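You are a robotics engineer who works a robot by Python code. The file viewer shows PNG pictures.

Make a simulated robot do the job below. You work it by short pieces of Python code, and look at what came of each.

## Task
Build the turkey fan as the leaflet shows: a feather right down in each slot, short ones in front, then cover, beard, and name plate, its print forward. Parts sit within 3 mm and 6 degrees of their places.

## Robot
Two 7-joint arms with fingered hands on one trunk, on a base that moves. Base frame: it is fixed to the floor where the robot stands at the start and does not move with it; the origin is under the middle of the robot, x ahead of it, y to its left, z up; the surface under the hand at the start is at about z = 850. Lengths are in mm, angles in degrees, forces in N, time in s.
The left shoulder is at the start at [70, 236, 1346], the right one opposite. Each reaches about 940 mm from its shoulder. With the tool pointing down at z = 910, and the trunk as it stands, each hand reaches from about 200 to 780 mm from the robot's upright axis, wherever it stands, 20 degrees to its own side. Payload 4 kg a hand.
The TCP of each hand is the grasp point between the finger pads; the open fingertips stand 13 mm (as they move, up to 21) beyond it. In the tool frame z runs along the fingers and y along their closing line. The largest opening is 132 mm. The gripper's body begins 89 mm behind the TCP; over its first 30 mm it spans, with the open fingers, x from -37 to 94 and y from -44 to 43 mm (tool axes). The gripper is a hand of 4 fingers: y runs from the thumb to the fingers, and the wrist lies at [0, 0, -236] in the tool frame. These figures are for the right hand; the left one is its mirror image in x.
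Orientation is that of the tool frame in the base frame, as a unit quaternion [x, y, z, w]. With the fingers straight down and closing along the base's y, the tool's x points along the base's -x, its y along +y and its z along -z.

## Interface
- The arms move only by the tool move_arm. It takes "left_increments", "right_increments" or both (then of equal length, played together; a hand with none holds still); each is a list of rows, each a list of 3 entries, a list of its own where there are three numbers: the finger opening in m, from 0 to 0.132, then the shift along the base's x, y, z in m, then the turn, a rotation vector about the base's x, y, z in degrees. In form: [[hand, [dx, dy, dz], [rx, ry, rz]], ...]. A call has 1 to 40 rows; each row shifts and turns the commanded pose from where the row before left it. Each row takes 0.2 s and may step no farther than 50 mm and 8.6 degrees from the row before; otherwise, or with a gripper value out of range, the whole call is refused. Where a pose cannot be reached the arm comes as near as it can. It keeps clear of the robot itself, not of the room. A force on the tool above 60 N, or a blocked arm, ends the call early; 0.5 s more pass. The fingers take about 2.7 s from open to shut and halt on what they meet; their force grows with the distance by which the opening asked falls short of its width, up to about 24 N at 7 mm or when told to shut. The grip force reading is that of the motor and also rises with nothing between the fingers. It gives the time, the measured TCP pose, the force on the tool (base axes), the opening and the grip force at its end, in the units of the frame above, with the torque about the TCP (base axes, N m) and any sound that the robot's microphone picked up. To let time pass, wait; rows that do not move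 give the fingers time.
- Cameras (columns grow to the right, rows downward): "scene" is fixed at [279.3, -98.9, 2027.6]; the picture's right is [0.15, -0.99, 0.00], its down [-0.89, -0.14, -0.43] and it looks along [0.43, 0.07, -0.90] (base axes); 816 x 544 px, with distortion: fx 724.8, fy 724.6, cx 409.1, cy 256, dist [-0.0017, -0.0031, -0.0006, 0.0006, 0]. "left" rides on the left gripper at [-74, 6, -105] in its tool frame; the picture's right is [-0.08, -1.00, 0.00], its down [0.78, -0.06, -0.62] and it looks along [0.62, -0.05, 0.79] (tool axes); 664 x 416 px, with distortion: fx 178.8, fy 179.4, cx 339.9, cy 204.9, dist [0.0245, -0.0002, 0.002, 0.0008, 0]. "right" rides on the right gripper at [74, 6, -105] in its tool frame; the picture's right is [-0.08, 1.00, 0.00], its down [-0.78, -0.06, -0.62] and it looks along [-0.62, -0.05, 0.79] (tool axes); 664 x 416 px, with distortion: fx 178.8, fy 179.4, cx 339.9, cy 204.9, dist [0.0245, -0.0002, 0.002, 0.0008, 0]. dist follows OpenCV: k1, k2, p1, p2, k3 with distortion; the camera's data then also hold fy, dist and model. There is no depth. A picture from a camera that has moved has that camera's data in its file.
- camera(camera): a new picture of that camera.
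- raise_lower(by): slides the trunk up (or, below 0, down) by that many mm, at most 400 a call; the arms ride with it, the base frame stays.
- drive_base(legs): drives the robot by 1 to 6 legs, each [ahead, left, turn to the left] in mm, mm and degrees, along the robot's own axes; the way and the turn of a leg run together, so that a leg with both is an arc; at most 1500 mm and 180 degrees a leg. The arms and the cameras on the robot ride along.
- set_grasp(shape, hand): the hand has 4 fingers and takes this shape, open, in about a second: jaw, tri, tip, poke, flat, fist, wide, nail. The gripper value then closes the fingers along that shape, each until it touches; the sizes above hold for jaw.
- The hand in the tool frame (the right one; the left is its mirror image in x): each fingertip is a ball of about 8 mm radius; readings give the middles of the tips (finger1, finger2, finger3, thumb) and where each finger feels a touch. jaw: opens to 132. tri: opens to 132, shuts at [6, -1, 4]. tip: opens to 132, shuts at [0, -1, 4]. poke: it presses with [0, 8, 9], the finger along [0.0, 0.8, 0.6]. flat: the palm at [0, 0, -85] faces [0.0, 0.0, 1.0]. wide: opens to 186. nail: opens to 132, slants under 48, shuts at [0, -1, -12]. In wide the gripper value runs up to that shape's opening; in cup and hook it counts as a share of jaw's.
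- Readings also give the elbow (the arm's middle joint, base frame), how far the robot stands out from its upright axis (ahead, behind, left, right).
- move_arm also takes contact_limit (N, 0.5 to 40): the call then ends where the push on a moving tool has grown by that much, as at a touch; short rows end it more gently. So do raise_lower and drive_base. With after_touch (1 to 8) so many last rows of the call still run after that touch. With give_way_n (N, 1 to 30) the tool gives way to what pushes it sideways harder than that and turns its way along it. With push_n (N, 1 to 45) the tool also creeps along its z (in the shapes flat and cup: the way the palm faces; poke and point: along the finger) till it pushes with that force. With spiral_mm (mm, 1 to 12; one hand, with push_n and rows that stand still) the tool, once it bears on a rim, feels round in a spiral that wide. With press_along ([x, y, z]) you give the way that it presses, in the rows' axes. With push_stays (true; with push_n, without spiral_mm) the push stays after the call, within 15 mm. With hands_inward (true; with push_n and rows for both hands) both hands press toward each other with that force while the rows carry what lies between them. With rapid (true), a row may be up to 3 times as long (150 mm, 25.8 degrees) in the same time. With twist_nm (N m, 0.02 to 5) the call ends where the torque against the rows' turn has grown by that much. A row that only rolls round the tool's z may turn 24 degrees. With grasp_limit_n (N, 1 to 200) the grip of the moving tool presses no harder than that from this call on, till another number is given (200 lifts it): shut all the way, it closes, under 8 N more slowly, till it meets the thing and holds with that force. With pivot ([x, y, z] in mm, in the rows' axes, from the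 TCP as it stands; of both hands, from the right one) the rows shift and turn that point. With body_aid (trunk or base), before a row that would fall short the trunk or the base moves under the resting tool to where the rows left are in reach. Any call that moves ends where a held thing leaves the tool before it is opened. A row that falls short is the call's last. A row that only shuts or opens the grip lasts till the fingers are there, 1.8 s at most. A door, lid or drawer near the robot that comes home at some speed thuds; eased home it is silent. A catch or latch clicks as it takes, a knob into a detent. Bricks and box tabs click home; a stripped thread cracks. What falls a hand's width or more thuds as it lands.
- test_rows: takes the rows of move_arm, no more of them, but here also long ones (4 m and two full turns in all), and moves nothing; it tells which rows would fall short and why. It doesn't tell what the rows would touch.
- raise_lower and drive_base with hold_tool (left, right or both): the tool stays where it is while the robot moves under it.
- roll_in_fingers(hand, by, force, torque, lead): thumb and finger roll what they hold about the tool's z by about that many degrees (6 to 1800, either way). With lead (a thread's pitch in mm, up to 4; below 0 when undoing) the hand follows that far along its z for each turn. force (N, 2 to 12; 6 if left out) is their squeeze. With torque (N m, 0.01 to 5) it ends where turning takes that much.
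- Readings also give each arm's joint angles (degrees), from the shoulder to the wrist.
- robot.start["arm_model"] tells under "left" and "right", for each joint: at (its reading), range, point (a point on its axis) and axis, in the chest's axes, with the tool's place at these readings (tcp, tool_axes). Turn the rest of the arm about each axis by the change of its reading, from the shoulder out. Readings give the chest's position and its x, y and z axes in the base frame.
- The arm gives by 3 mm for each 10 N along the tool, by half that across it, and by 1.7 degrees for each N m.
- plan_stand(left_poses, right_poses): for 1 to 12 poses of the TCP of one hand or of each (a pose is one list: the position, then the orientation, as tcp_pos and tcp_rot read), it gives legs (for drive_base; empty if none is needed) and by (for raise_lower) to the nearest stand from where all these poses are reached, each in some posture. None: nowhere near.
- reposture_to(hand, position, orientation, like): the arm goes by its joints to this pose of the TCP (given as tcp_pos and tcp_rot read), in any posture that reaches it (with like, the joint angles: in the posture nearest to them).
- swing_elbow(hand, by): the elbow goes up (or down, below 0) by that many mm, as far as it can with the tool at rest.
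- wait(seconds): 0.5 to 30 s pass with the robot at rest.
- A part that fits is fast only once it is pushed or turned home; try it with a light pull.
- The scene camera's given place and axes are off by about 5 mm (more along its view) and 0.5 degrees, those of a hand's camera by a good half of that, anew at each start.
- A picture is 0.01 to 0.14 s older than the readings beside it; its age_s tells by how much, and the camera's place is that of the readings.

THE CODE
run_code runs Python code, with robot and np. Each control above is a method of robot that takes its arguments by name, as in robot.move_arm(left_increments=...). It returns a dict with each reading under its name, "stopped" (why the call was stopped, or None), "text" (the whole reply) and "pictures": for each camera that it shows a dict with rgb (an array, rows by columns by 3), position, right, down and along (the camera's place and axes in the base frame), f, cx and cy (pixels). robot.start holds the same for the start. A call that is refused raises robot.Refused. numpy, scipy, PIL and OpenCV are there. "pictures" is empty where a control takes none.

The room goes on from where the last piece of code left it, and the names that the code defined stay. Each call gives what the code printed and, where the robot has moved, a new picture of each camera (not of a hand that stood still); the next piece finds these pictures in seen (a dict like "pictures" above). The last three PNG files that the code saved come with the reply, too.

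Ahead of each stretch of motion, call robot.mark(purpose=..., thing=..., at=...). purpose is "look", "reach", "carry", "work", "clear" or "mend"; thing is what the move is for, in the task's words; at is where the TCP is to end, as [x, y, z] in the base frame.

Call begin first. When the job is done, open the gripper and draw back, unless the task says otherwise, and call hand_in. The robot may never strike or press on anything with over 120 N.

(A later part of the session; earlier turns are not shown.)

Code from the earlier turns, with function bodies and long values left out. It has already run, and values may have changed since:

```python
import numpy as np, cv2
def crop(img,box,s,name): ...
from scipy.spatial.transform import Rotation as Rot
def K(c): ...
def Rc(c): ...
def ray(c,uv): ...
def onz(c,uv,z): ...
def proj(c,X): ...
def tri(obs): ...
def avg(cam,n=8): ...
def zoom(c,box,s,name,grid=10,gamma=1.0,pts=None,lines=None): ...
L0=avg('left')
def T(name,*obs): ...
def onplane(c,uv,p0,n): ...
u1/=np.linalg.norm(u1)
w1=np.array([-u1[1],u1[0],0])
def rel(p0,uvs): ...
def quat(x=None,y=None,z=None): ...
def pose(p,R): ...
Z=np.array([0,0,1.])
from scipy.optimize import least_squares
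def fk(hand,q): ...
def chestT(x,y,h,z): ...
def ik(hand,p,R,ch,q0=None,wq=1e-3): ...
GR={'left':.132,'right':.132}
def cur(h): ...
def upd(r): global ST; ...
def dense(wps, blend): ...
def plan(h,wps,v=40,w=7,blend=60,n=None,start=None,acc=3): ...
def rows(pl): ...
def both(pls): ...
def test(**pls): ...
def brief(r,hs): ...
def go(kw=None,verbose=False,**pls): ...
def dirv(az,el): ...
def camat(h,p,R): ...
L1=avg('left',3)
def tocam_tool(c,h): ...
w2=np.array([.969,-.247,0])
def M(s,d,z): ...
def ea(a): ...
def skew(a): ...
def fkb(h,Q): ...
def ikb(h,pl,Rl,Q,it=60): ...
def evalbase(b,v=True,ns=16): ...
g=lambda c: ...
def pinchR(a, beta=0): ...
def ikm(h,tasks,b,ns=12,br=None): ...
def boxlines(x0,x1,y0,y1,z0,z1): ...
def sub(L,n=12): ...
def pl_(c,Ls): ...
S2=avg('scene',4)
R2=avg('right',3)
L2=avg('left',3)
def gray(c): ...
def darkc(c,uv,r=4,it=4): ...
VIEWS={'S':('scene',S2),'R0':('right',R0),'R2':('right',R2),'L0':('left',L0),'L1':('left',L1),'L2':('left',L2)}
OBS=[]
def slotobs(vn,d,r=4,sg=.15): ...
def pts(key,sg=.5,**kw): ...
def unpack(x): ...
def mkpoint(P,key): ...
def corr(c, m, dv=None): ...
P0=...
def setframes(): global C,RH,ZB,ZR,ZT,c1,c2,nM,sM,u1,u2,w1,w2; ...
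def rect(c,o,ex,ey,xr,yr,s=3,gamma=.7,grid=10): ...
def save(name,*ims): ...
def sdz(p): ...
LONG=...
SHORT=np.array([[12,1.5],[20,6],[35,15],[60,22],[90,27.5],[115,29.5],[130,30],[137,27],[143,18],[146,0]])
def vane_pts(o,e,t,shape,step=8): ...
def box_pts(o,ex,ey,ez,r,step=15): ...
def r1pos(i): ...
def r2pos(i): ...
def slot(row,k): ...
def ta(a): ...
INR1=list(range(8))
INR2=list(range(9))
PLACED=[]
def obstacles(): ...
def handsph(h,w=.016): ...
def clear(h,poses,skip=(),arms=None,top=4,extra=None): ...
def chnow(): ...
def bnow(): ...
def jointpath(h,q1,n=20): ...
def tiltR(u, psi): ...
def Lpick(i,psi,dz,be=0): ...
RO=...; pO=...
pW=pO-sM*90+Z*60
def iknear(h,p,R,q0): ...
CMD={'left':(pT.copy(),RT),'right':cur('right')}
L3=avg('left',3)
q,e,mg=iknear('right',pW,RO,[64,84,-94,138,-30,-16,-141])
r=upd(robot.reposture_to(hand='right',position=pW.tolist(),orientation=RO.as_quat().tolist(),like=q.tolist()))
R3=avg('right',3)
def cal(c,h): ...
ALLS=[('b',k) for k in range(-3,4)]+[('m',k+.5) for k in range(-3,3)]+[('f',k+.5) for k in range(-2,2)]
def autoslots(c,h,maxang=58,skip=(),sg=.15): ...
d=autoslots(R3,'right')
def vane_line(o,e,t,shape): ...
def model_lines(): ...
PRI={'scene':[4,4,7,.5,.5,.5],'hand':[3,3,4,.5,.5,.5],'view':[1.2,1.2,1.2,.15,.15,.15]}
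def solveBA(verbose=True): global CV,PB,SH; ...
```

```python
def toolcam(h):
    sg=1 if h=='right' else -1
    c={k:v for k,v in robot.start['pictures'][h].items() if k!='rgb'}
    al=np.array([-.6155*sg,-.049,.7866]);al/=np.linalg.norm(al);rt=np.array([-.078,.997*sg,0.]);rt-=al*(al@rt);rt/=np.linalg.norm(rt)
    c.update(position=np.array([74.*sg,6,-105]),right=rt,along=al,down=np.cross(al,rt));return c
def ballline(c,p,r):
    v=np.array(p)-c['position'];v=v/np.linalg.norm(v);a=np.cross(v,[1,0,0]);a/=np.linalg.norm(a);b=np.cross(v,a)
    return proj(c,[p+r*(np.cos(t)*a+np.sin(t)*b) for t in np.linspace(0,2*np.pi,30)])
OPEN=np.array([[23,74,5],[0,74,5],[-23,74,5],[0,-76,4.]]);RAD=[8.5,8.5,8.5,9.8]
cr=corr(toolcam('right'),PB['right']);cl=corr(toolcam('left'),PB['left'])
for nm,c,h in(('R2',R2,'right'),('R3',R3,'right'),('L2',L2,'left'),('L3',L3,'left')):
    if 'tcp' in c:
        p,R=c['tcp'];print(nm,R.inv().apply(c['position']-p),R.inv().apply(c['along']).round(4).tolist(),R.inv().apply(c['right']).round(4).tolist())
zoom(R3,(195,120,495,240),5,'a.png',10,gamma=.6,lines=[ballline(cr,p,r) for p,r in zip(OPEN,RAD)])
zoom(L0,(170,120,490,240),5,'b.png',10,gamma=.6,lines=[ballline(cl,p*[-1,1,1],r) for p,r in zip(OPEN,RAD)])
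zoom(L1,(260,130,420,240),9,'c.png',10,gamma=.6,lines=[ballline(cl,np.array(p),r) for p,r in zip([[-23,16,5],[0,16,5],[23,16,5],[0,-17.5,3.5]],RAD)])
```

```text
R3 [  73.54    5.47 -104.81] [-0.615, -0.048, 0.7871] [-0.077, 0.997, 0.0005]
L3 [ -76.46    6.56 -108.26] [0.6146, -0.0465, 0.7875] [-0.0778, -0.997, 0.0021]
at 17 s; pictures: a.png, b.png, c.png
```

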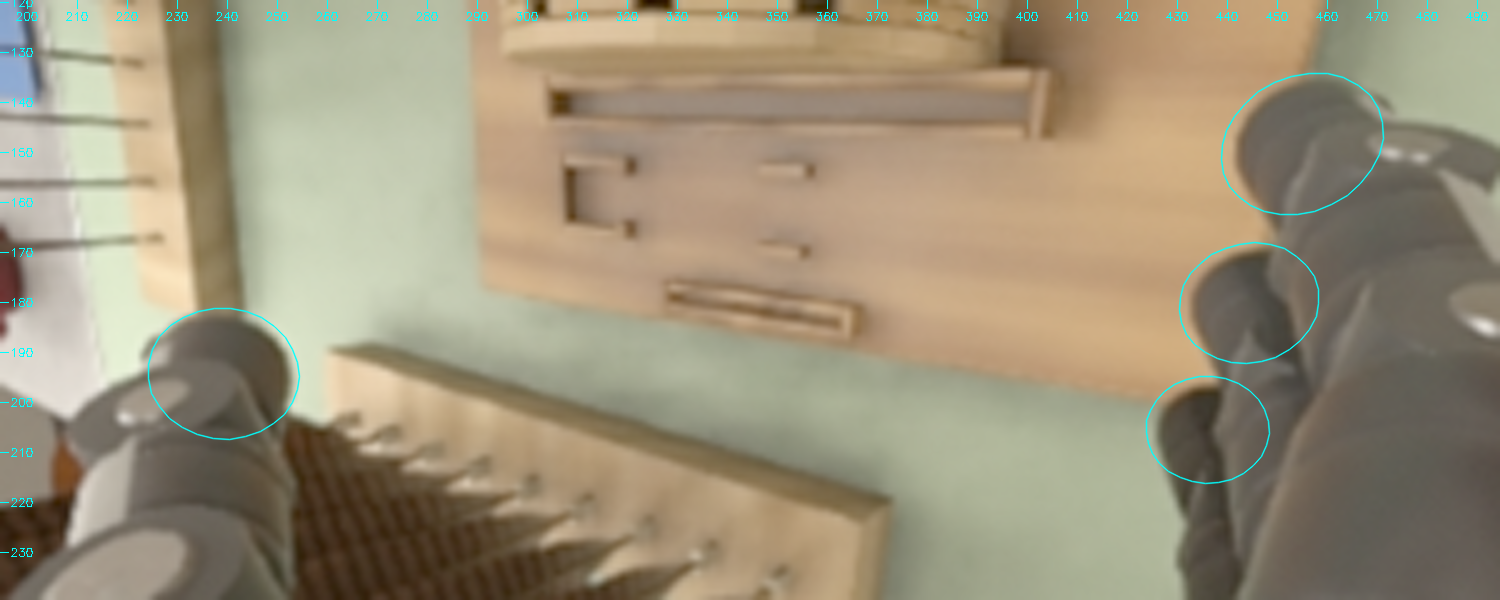

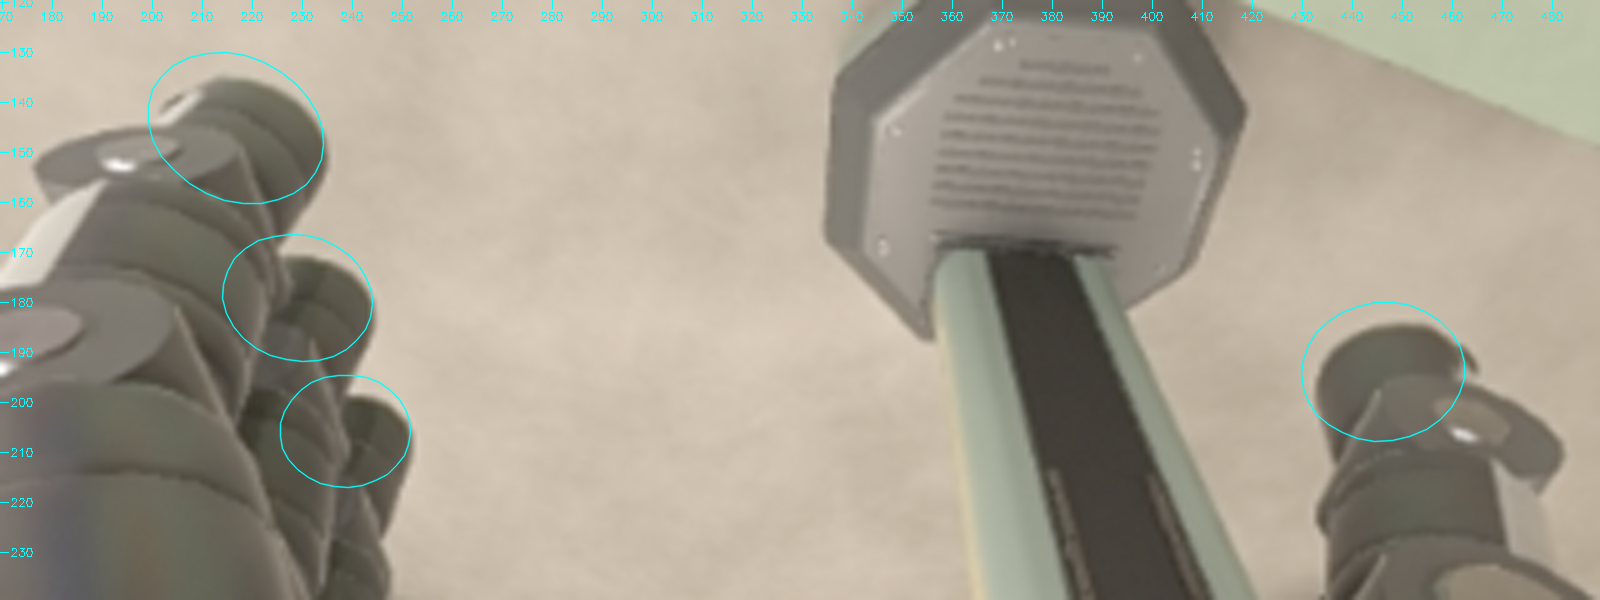

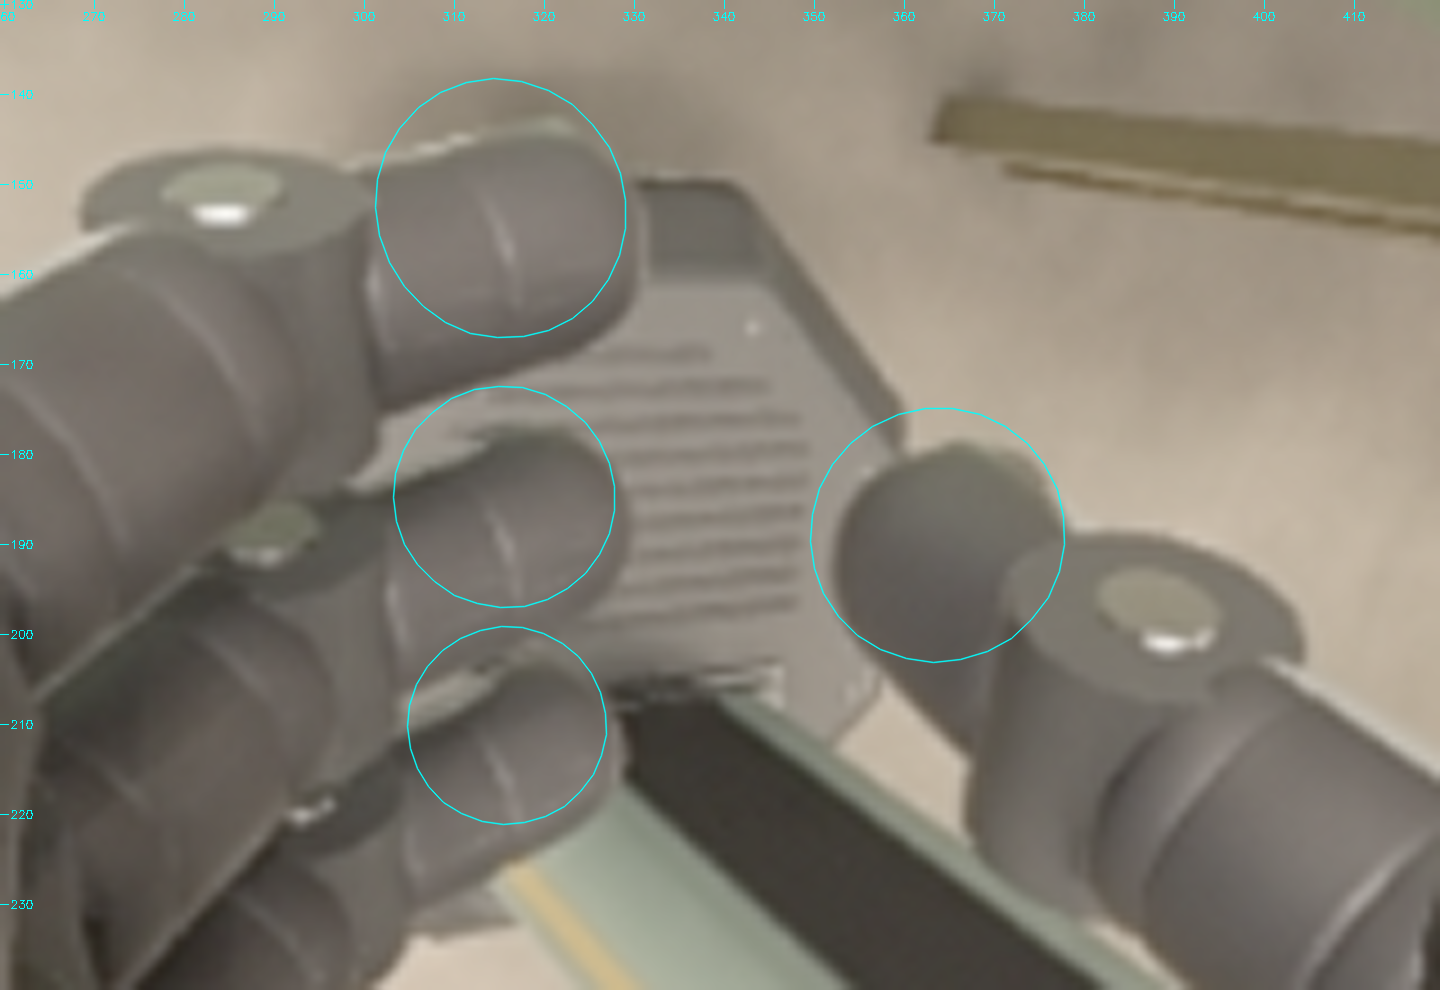

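```python
from scipy.ndimage import map_coordinates,gaussian_filter1d
def edge_at(c,p,n,rng=3,sign=0,ch=None):
    g=gray(c) if ch is None else ch;ts=np.arange(-rng-1,rng+1.01,.1);P=np.array(p)[None]+ts[:,None]*np.array(n)[None]
    v=map_coordinates(g,[P[:,1],P[:,0]],order=3,mode='nearest');dv=np.gradient(gaussian_filter1d(v,3))
    m=np.abs(dv) if sign==0 else dv*sign;m[:10]=-1e9;m[-10:]=-1e9;i=m.argmax();return P[i],m[i]*10
TIPOBS=[]
def tipobs(h,c,ball,cen,uvs):
    for uv in uvs:
        n=np.array(uv)-cen;n=n/np.linalg.norm(n);p,s=edge_at(c,uv,n,2,1);TIPOBS.append((h,ball,p))
tipobs('right',R3,3,(240,195),[(240.5,182.8),(249,187),(252.7,195)])
tipobs('right',R3,0,(456,149),[(452,136.5),(446,140.5),(442,150)])
tipobs('right',R3,1,(444,181),[(443,170),(436,174),(433,181)])
tipobs('right',R3,2,(436,207),[(435,197.3),(429,200.5),(426,207)])
tipobs('left',L0,0,(221,149),[(221,135.8),(229,139.5),(235,150)])
tipobs('left',L0,1,(233,182),[(233,171.3),(240,174),(244.5,182)])
tipobs('left',L0,2,(242,208),[(243,198.8),(249,201.5),(252,208)])
tipobs('left',L0,3,(446,197),[(447,184.6),(438,188),(432.8,197)])
P0['rad']=[7.5,8.7];P0['rach']=[233.]
_mk=mkpoint
def mkpoint(P,key):
    if isinstance(key,tuple) and key[0] in('r1','r2'):
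        r=P[key[0]];y=np.radians(r[2]);u=np.array([np.cos(y),np.sin(y),0])
        return np.r_[r[:2],P['tab'][0]+P['rk'][1]]+u*((-126 if key[0]=='r1' else -144)+36*key[1]+key[2])+Z*P['rach'][0]
    return _mk(P,key)
pts(('r1',2,-1),L3=(291,42.3),S=(167,200.5),sg=.7);pts(('r1',3,-1),L3=(327.5,40.3),sg=.7);pts(('r1',4,-1),L3=(360,38.3),sg=.7);pts(('r2',6,1),L2=(478,183.2),sg=.7)
def extra_res(P):
    r=[];tc={h:corr(toolcam(h),P[h]) for h in('left','right')}
    for h in tc:
        ob=[o for o in TIPOBS if o[0]==h];D=ray(tc[h],[o[2] for o in ob]);B=np.array([OPEN[o[1]]*([1,1,1] if h=='right' else [-1,1,1]) for o in ob])-tc[h]['position']
        r.append((np.linalg.norm(np.cross(D,B),axis=1)-np.array([P['rad'][int(o[1]==3)] for o in ob]))/.5)
    r.append((P['rad']-np.array([7.7,8.7]))/.5)
    return np.concatenate(r)
def solveBA(verbose=True):
    global SH,PB,CV
    P0_=dict(P0)
    for vn in VIEWS:
        if vn!='S':P0_.setdefault('v'+vn,np.zeros(6))
    SH=[(k,len(v)) for k,v in P0_.items()];x0=np.concatenate([np.array(v,float) for v in P0_.values()])
    byv={vn:[o for o in OBS if o[0]==vn] for vn in VIEWS}
    def cams(P): return {vn:corr(c,P[k],P.get('v'+vn)) for vn,(k,c) in VIEWS.items()}
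    def f(x):
        P=unpack(x);cs=cams(P);r=[];cache={}
        for vn,os_ in byv.items():
            if not os_: continue
            for o in os_:
                if o[1] not in cache: cache[o[1]]=mkpoint(P,o[1])
            uv=proj(cs[vn],[cache[o[1]] for o in os_]).reshape(-1,2)
            e=((uv-np.array([o[2] for o in os_]))/np.array([o[3] for o in os_])[:,None]).ravel()
            r.append(e/(1+(e/3)**2)**.25)
        r.append(P['scene']/PRI['scene'])
        for k in('left','right'):r.append(P[k]/PRI['hand'])
        for vn in VIEWS:
            if vn!='S':r.append(P['v'+vn]/PRI['view'])
        r.append((P['tab']-850)/6);r.append(extra_res(P))
        return np.concatenate(r)
    s=least_squares(f,x0,x_scale='jac');PB=unpack(s.x);CV=cams(PB)
    sd=unpack(np.sqrt(np.diag(np.linalg.pinv(s.jac.T@s.jac))))
    P0.update(PB);setframes()
    if verbose:
        print('cost',s.cost,len(s.fun),'tips',extra_res(PB).round(1))
        for k in PB: print(k,PB[k],'+-',sd[k])
        for vn,os_ in byv.items():
            if not os_: continue
            e=np.array([proj(CV[vn],mkpoint(PB,o[1]))-o[2] for o in os_])
            print(vn,'rms',np.sqrt((e**2).mean()).round(2),[(o[1],x.round(1).tolist()) for o,x in zip(os_,e) if np.abs(x).max()>2.5*o[3]])
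solveBA()
zoom(L3,(140,0,520,200),4,'b.png',20,gamma=.7,lines=pl_(CV['L3'],model_lines()))
zoom(S2,(120,60,320,350),4,'c.png',20,gamma=.7,lines=pl_(CV['S'],model_lines()))
```

```text
cost 114.72407153105667 355 tips [ 0.3  0.3  0.1 -0.1  0.2 -0.2  0.2 -0.3 -0.  -0.4 -0.3  0.7  0.3  0.1  0.   0.3  0.1 -0.3  0.  -0.2  0.1 -0.5 -0.5  0.3 -0.2  0.3]
hub [ 714.68 -137.86  894.35  -11.99   85.1    17.9    21.7    29.61] +- [0.8  0.74 1.19 0.11 0.39 0.06 0.11 0.15]
tab [851.74] +- [1.2]
base [  51.37 -146.67  169.26   21.33] +- [0.44 0.48 0.42 0.8 ]
rk [70.03 32.39] +- [0.39 0.56]
r1 [790.7  315.37 -15.32 350.87] +- [0.88 0.92 0.2  0.96]
r2 [506.24  30.55  75.38 350.13] +- [0.73 0.7  0.11 0.74]
btip [930.08 -22.66 864.83] +- [2.86 1.83 4.11]
scene [ 4.91  4.38 -5.95  0.04 -0.36 -0.21] +- [2.3  2.6  1.9  0.13 0.11 0.1 ]
left [-0.32  0.68  6.82 -0.32 -0.1   0.19] +- [0.5  0.45 0.66 0.13 0.12 0.11]
right [-1.    3.41  0.66  0.01  0.07 -0.  ] +- [0.46 0.46 0.71 0.12 0.11 0.11]
vR0 [ 0.39  0.97 -0.66 -0.11  0.07  0.06] +- [0.92 0.96 0.89 0.11 0.11 0.11]
vR2 [ 0.66 -0.08  1.08 -0.08  0.07 -0.07] +- [0.86 0.89 0.92 0.11 0.11 0.1 ]
vL0 [ 0.93 -0.3   0.6   0.01 -0.12  0.15] +- [1.04 1.05 1.06 0.12 0.11 0.12]
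vL1 [-0.86  0.02  0.06 -0.05 -0.1  -0.04] +- [0.98 1.06 1.05 0.12 0.11 0.13]
vL2 [-1.02 -0.29  0.23  0.09 -0.08 -0.01] +- [0.91 0.87 0.92 0.11 0.11 0.1 ]
vR3 [-0.17  0.38 -1.04  0.16 -0.08  0.07] +- [0.91 0.87 0.76 0.12 0.11 0.1 ]
vL3 [-0.28  0.95  0.06 -0.1   0.22 -0.01] +- [0.88 0.94 0.95 0.12 0.11 0.12]
rad [7.58 8.86] +- [0.33 0.36]
rach [236.91] +- [1.11]
S rms 0.3 [(('b', -3), [0.0, -0.4])]
R0 rms 0.35 []
R2 rms 0.31 [(('b', -3), [1.3, 0.4])]
L0 rms 0.82 [('r2FL', [1.5, -0.2])]
L1 rms 0.46 []
L2 rms 0.31 [('bBL0', [-0.2, -1.3])]
R3 rms 0.35 [('r2FR0', [-0.0, 1.9])]
L3 rms 0.53 [('bBL', [1.4, 0.1]), ('r1NR', [0.4, -1.4])]
at 17 s; pictures: b.png, c.png
```

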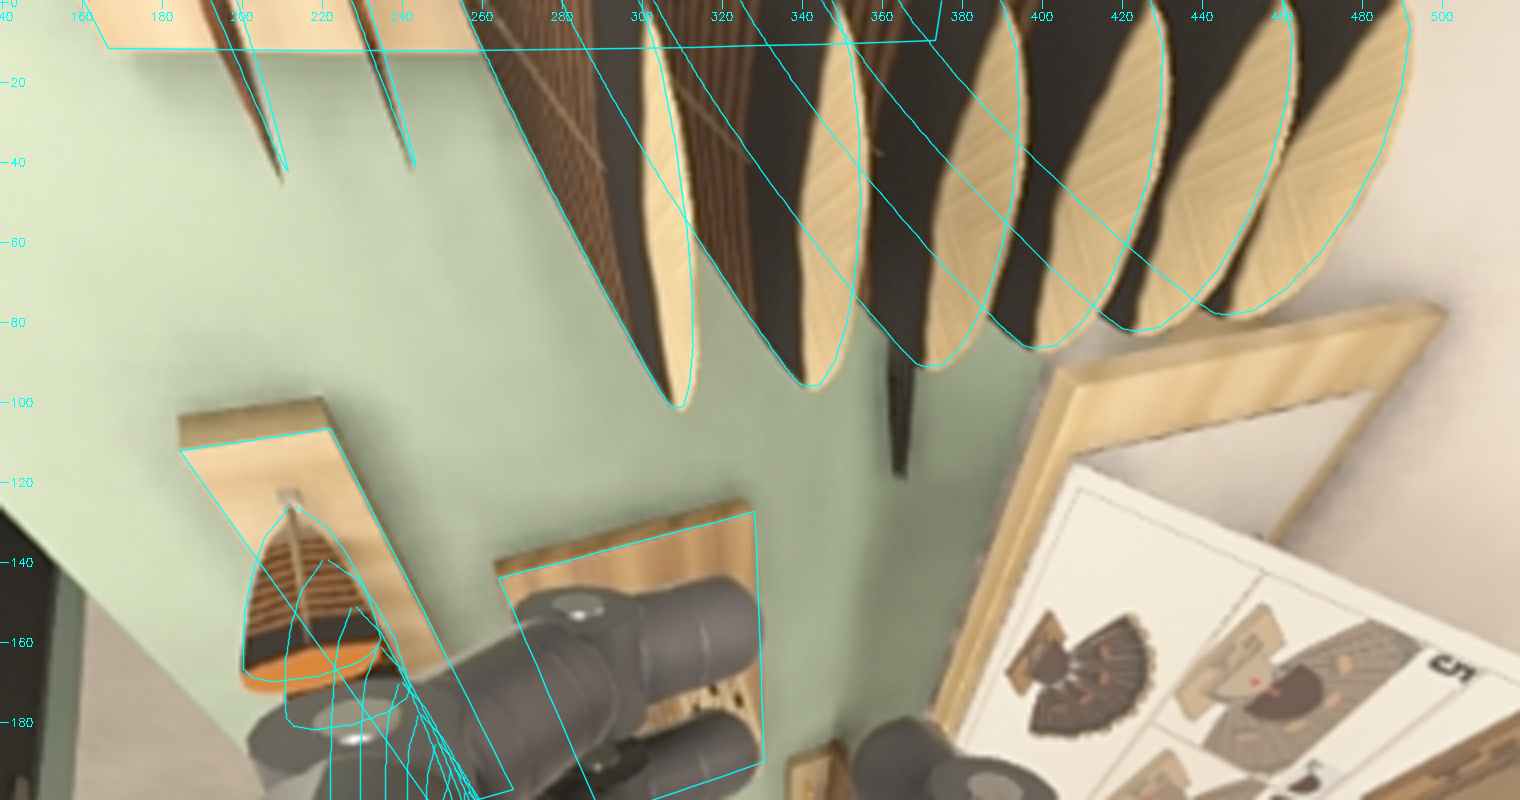

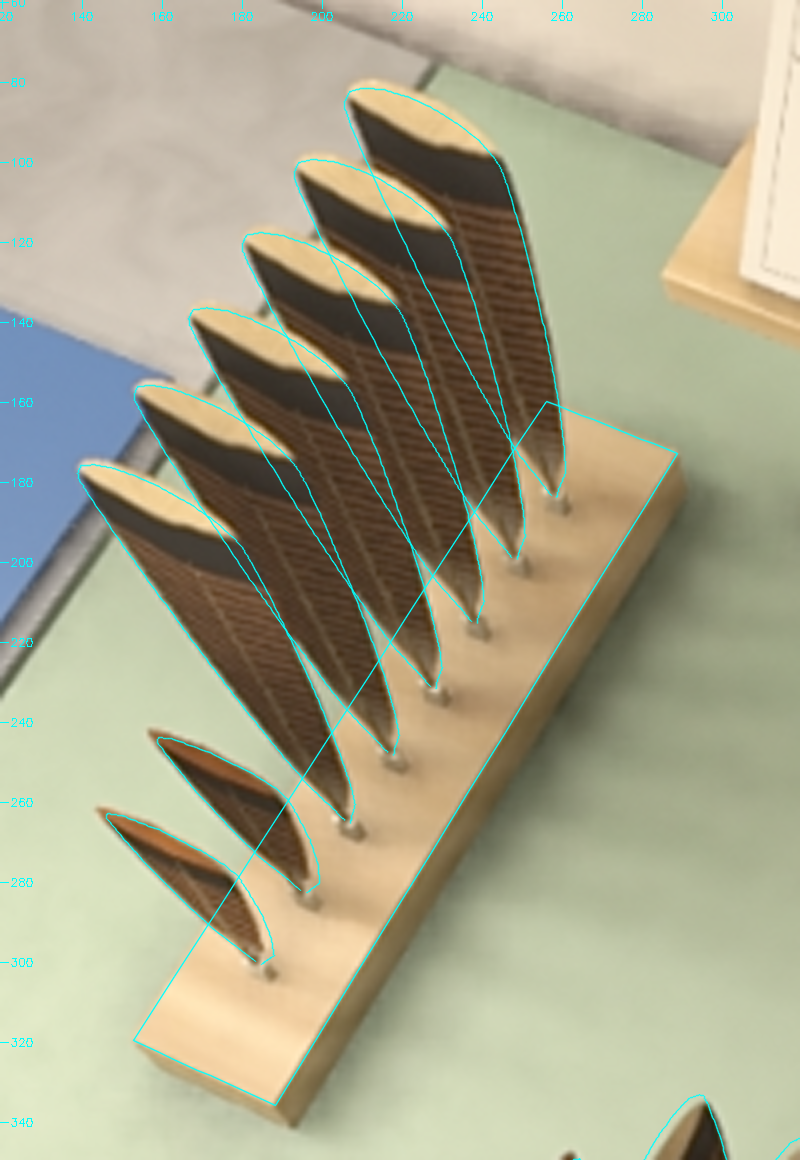

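```python
LONG[LONG[:,0]>100,0]+=2.5;SHORT[1:,0]+=np.array([3,6,8,8,8,8,8,8,8])
HL=LONG[-1,0];HS=SHORT[-1,0]
G=np.array([0,-.35,4.3])
def tcpfor(g,R): return np.array(g)-R.apply(G)
def P_(h,wps,**k): return plan(h,wps,start=CMD[h],**k)
def go(kw=None,verbose=False,**pls):
    r=upd(robot.move_arm(**both(pls),**(kw or {})))
    for h,p in pls.items():
        GR[h]=p[-1][2];pp,RR=cur(h)
        print(h,'rows',len(p)-1,'err',pp-p[-1][0],np.degrees((RR*p[-1][1].inv()).as_rotvec()))
        CMD[h]=(p[-1][0].copy(),p[-1][1]) if not r['stopped'] else (pp,RR)
    if verbose: print(r['text'])
    else: brief(r,pls.keys())
    return r
def testq(**pls):
    t=robot.test_rows(**both(pls))['text'];print([l for l in t.split('\n') if 'fingertips' not in l]);return 'every row is in reach' in t
def pickR(u,psi,be): 
    # thumb toward u; first the in-plane lean be, then the lean psi about the vane's width
    R0_=quat(y=-u,z=-Z)*Rot.from_euler('y',be,degrees=True)
    return Rot.from_rotvec(np.cross(u,Z)*np.radians(psi))*R0_
print(pickR(u1,25,0).apply([0,0,1]),tiltR(u1,25).apply([0,0,1]))
BE=10;Rg=pickR(u1,22,BE)
gpre=r1pos(2)+Z*(HL+18)+w1*2
plL=P_('left',[(tcpfor(gpre,Rg),Rg,.012)],v=20,n=12)
plR=P_('right',[(pO,RO,.016)],n=12)
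clear('left',plL);clear('right',plR)
if testq(left=plL,right=plR):
    robot.mark(purpose='reach',thing='first long feather',at=plL[-1][0].tolist())
    go(left=plL,right=plR)
```

```text
[ 0.41 -0.11 -0.91] [ 0.41 -0.11 -0.91]
left clear [('r1_2', 9.5, 12, 15), ('r1_3', 23.2, 12, 45), ('r1_4', 53.1, 12, 46), ('r1_5', 85.1, 12, 50)]
right clear [('hub', 46.3, 12, 30), ('r2_0', 49.7, 12, 63), ('r2_1', 77.6, 12, 63), ('r2_2', 91.1, 12, 56)]
['every row is in reach']
left rows 12 err [ 0.5  -0.69 -0.92] [ 0.22 -0.11 -0.07]
right rows 12 err [-1.07  0.74  0.17] [ 0.12 -0.04  0.14]
stopped: None clock 19.9
left pos [738.0, 332.1, 1201.5] rot [-0.579, 0.788, -0.202, 0.049] F [0.8, 0.2, -0.3] w 12.8 gf 0.0 q [91.7, 88.6, -82.4, 123.6, -73.5, 3.5, -62.6] elbow [410.7, 581.4, 1450.1]
right pos [608.0, -144.9, 1021.1] rot [0.936, -0.097, 0.214, -0.26] F [0.6, -0.1, -0.7] w 19.7 gf 0.7 q [46.8, 65.3, -84.7, 131.9, -26.8, -31.4, -143.0] elbow [339.8, -541.9, 1327.8]
at 20 s; pictures: scene, right, left
```

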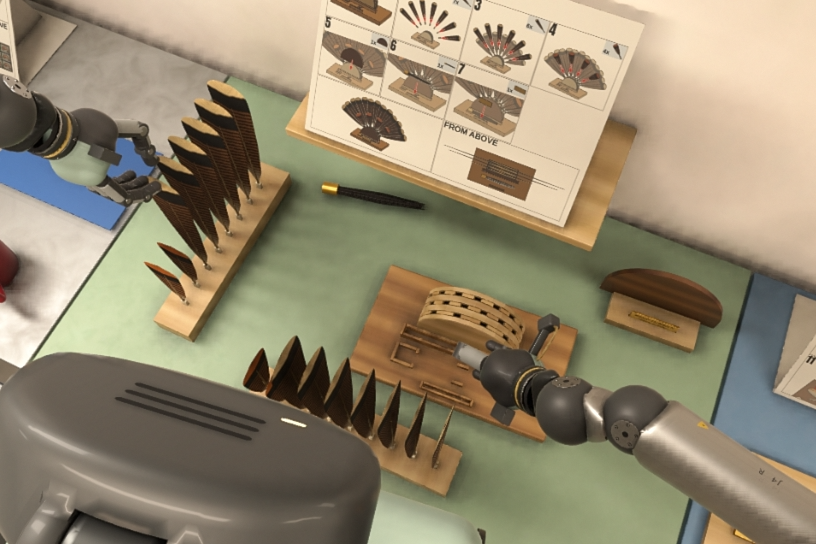

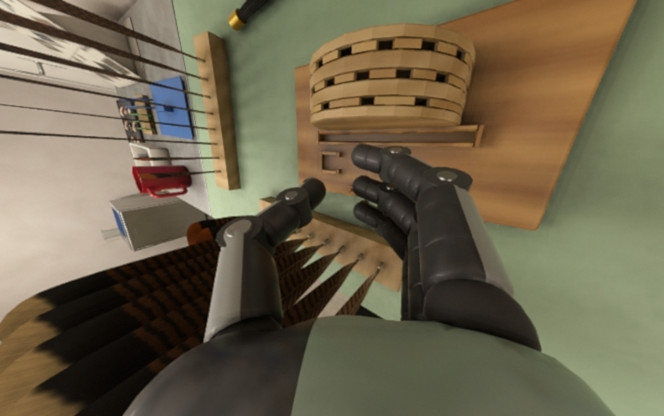

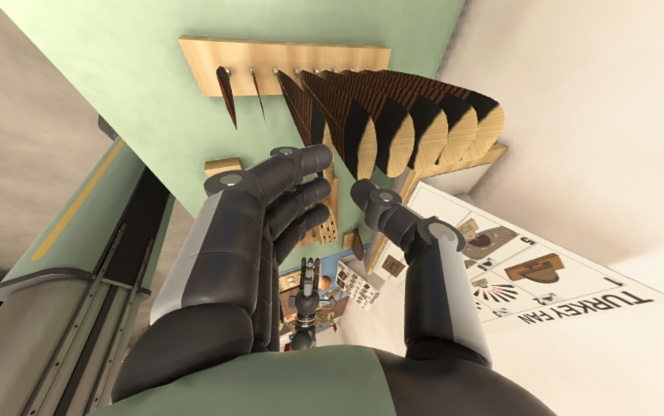

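```python
def hcam(h,c,pose=None):
    p,R=pose or CMD[h];t=corr(toolcam(h),PB[h]);o=dict(c)
    o['position']=p+R.apply(t['position'])
    for k in('right','down','along'):o[k]=R.apply(t[k])
    return o
L4=avg('left',2);R4=avg('right',3)
cL=hcam('left',L4)
print(cL['position'],cal(L4,'left')['position'])
zoom(L4,(170,20,520,250),4,'a.png',20,gamma=.7,lines=pl_(cL,model_lines()[1:2]+model_lines()[3:11]))
zoom(L4,(270,60,430,230),7,'c.png',10,gamma=.7)
d=autoslots(R4,'right',65)
for k,(a,b) in d.items():print(k,a,a-b)
zoom(R4,(290,10,500,150),7,'b.png',10,gamma=.8,pts=[a for a,b in d.values()])
```

```text
[ 723.54  425.33 1280.41] [ 723.15  426.05 1282.35]
('b', -3) [459.32  54.44] [-0.34  2.16]
('b', -2) [428.1   45.14] [0.02 1.69]
('b', -1) [384.81  44.49] [0.91 1.72]
('b', 0) [344.96  51.76] [1.57 1.51]
('b', 1) [319.44  63.35] [1.34 1.31]
('m', -2.5) [440.9   77.35] [0.05 1.75]
('m', -1.5) [403.15  73.25] [0.36 1.48]
('m', -0.5) [361.77  75.08] [1.29 1.12]
('m', 0.5) [329.52  81.88] [1.23 1.12]
('f', -1.5) [420.9  101.55] [0.1  1.53]
('f', -0.5) [366.84 100.36] [0.94 0.96]
('f', 0.5) [325.22 105.55] [1.18 0.9 ]
at 20 s; pictures: a.png, c.png, b.png
```

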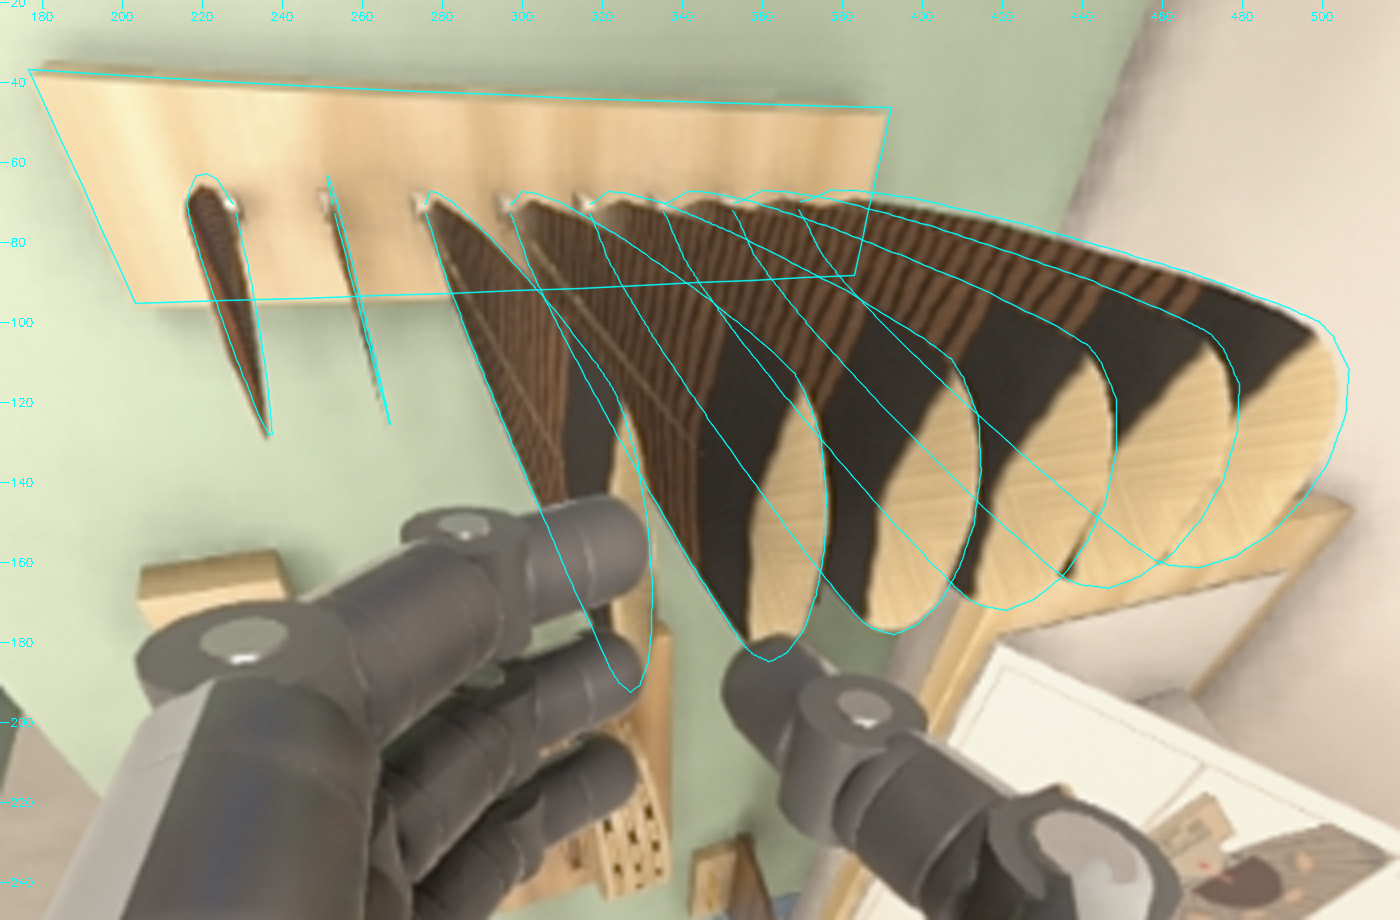

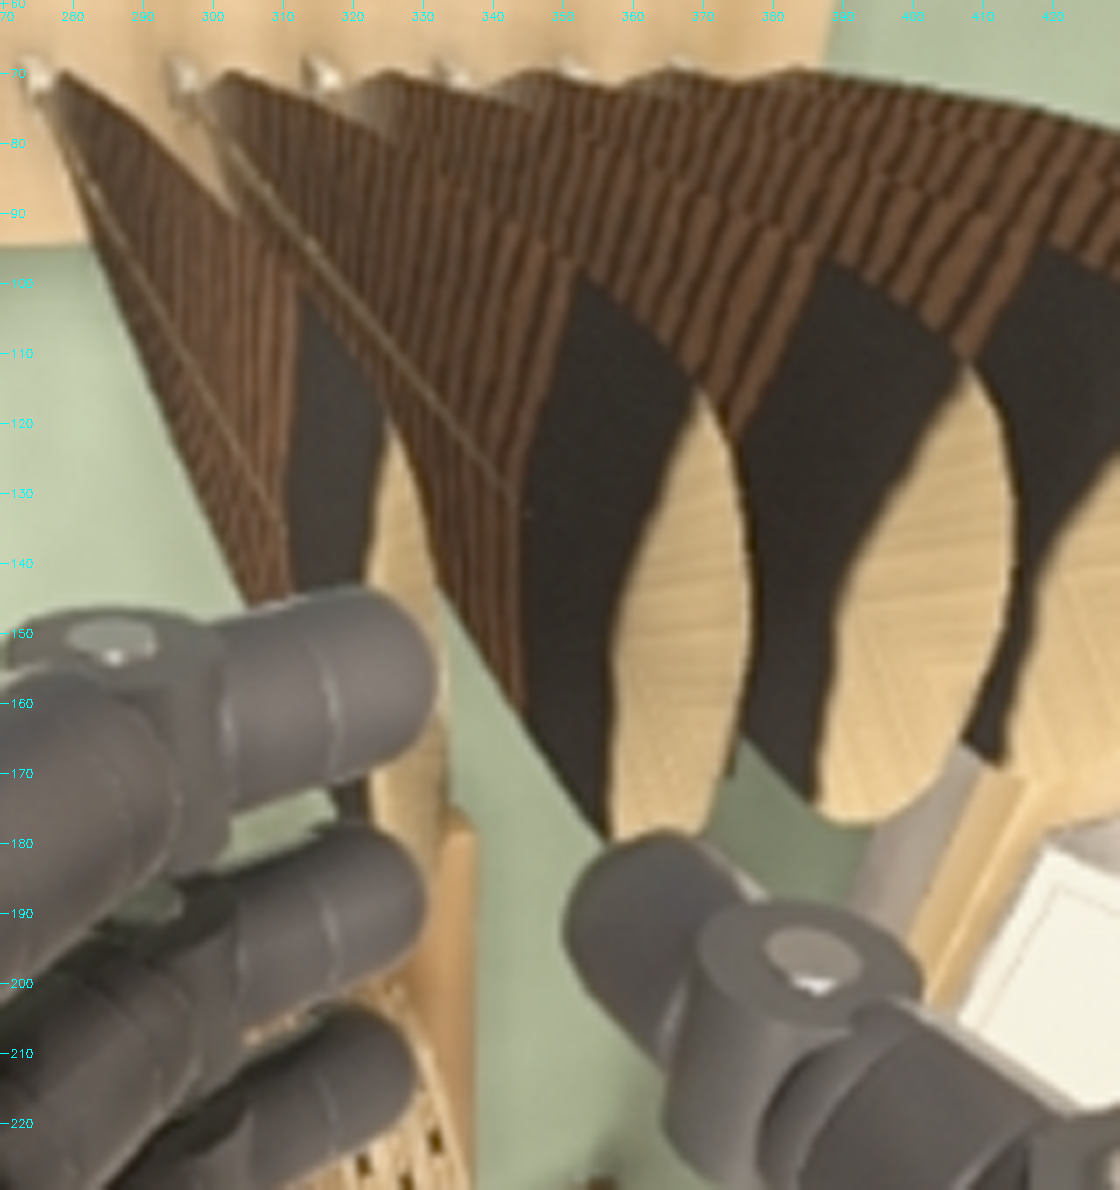

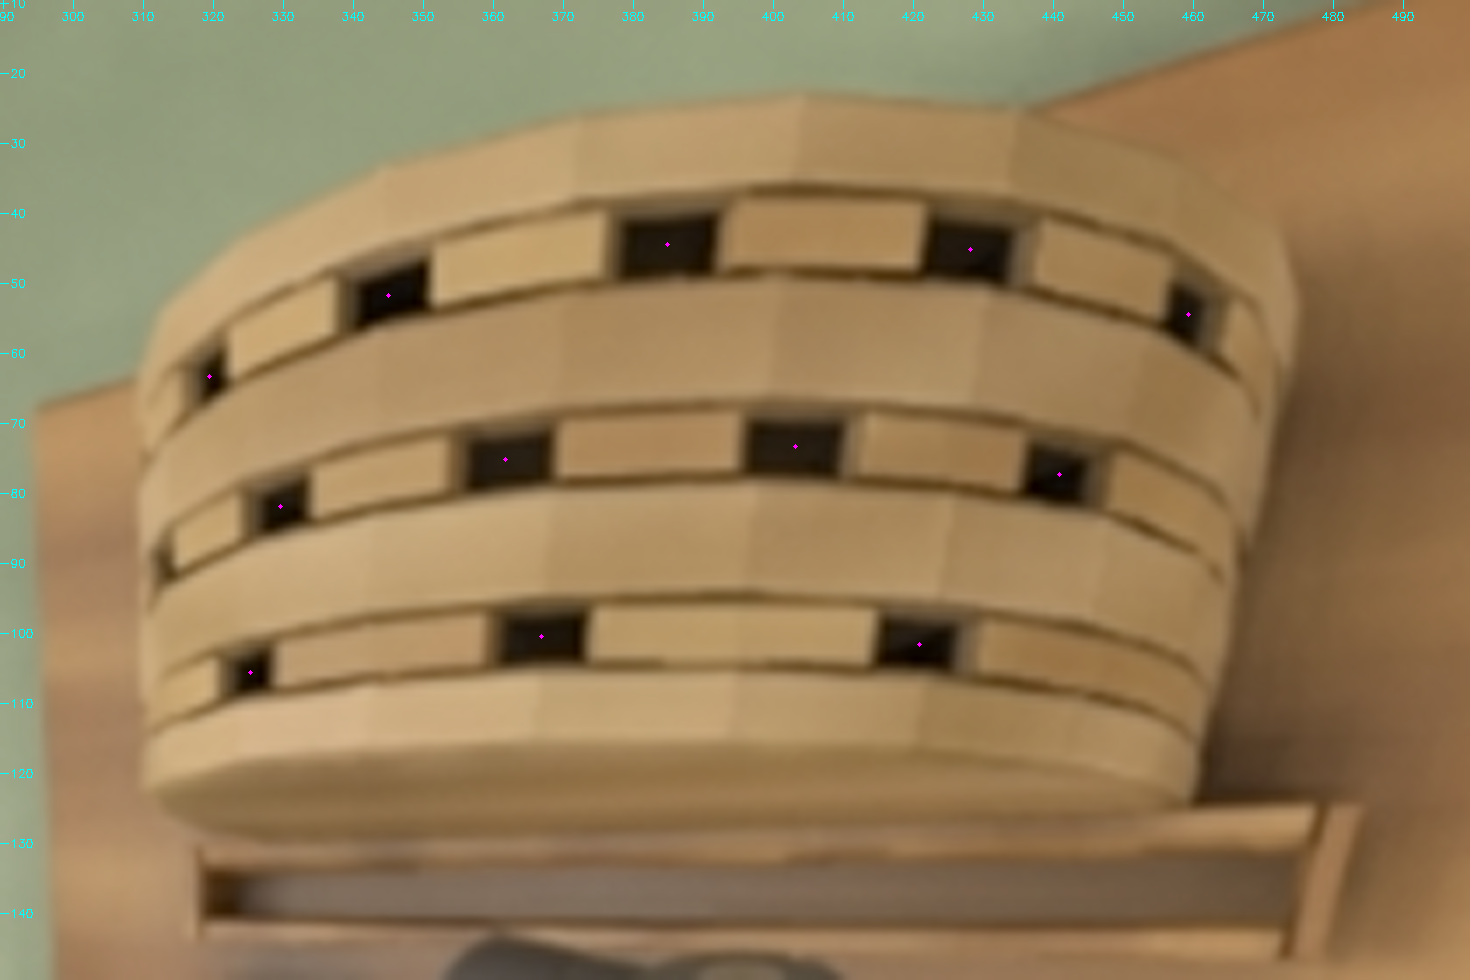

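```python
gg=r1pos(2)+Z*(HL-19)+w1*2
robot.mark(purpose='reach',thing='first long feather',at=tcpfor(gg,Rg).tolist())
r=go({'contact_limit':3},left=P_('left',[(tcpfor(gg,Rg),Rg)],v=8,acc=1))
L5=avg('left',1)
def grip(h,w,limit=None,n=1):
    kw={} if limit is None else {'grasp_limit_n':limit}
    r=upd(robot.move_arm(**{h+'_increments':[[w,[0,0,0],[0,0,0]]]*n},**kw));GR[h]=w
    print('\n'.join(l for l in r['text'].split('\n') if l.startswith(h) or 'sound' in l or 'stop' in l));return r
if not r['stopped']:
    r=grip('left',0,15,2)
L6=avg('left',1)
zoom(L5,(250,50,430,240),6,'a.png',10,gamma=.7);zoom(L6,(250,50,430,240),6,'b.png',10,gamma=.7)
```

```text
left rows 6 err [0.1  0.11 0.08] [ 0.22 -0.11 -0.07]
stopped: None clock 21.8
left pos [737.6, 332.9, 1165.5] rot [-0.579, 0.788, -0.202, 0.049] F [0.6, -0.2, -0.5] w 12.8 gf 0.0 q [87.3, 89.0, -85.2, 123.2, -67.6, 0.1, -64.8] elbow [407.2, 577.7, 1446.4]
left_tcp_pos: [737.2, 333.2, 1165.3]
left_tcp_rot: [-0.58, 0.788, -0.202, 0.049]
left_wrist_force: [0.0, 0.2, -0.4]
left_mean force: [-0.06, 0.0, 0.3]
left_ft_torque: [0.03, 0.1, 0.04]
left_grip_width: 0.0
left_gripper_force: 15.2
left_shape: jaw
left_fingertips: [[-22.5, 8.6, 4.7], [0.3, 8.1, 4.1], [22.8, 7.6, 6.1], [-0.5, -8.3, 2.9]]
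left_touch: [[-21.7, 3.0, 6.2], [0.2, 2.5, 7.8], [23.0, 2.0, 7.6], [0.6, -2.0, 0.6]]
left_joint angles: [87.3, 89.0, -85.2, 123.2, -67.8, 0.1, -64.7]
left_elbow: [407.1, 581.7, 1443.9]
left joints allow a turn about the tool's z of: [100.0, -230.0]
at 23 s; pictures: scene, left, a.png, b.png
```

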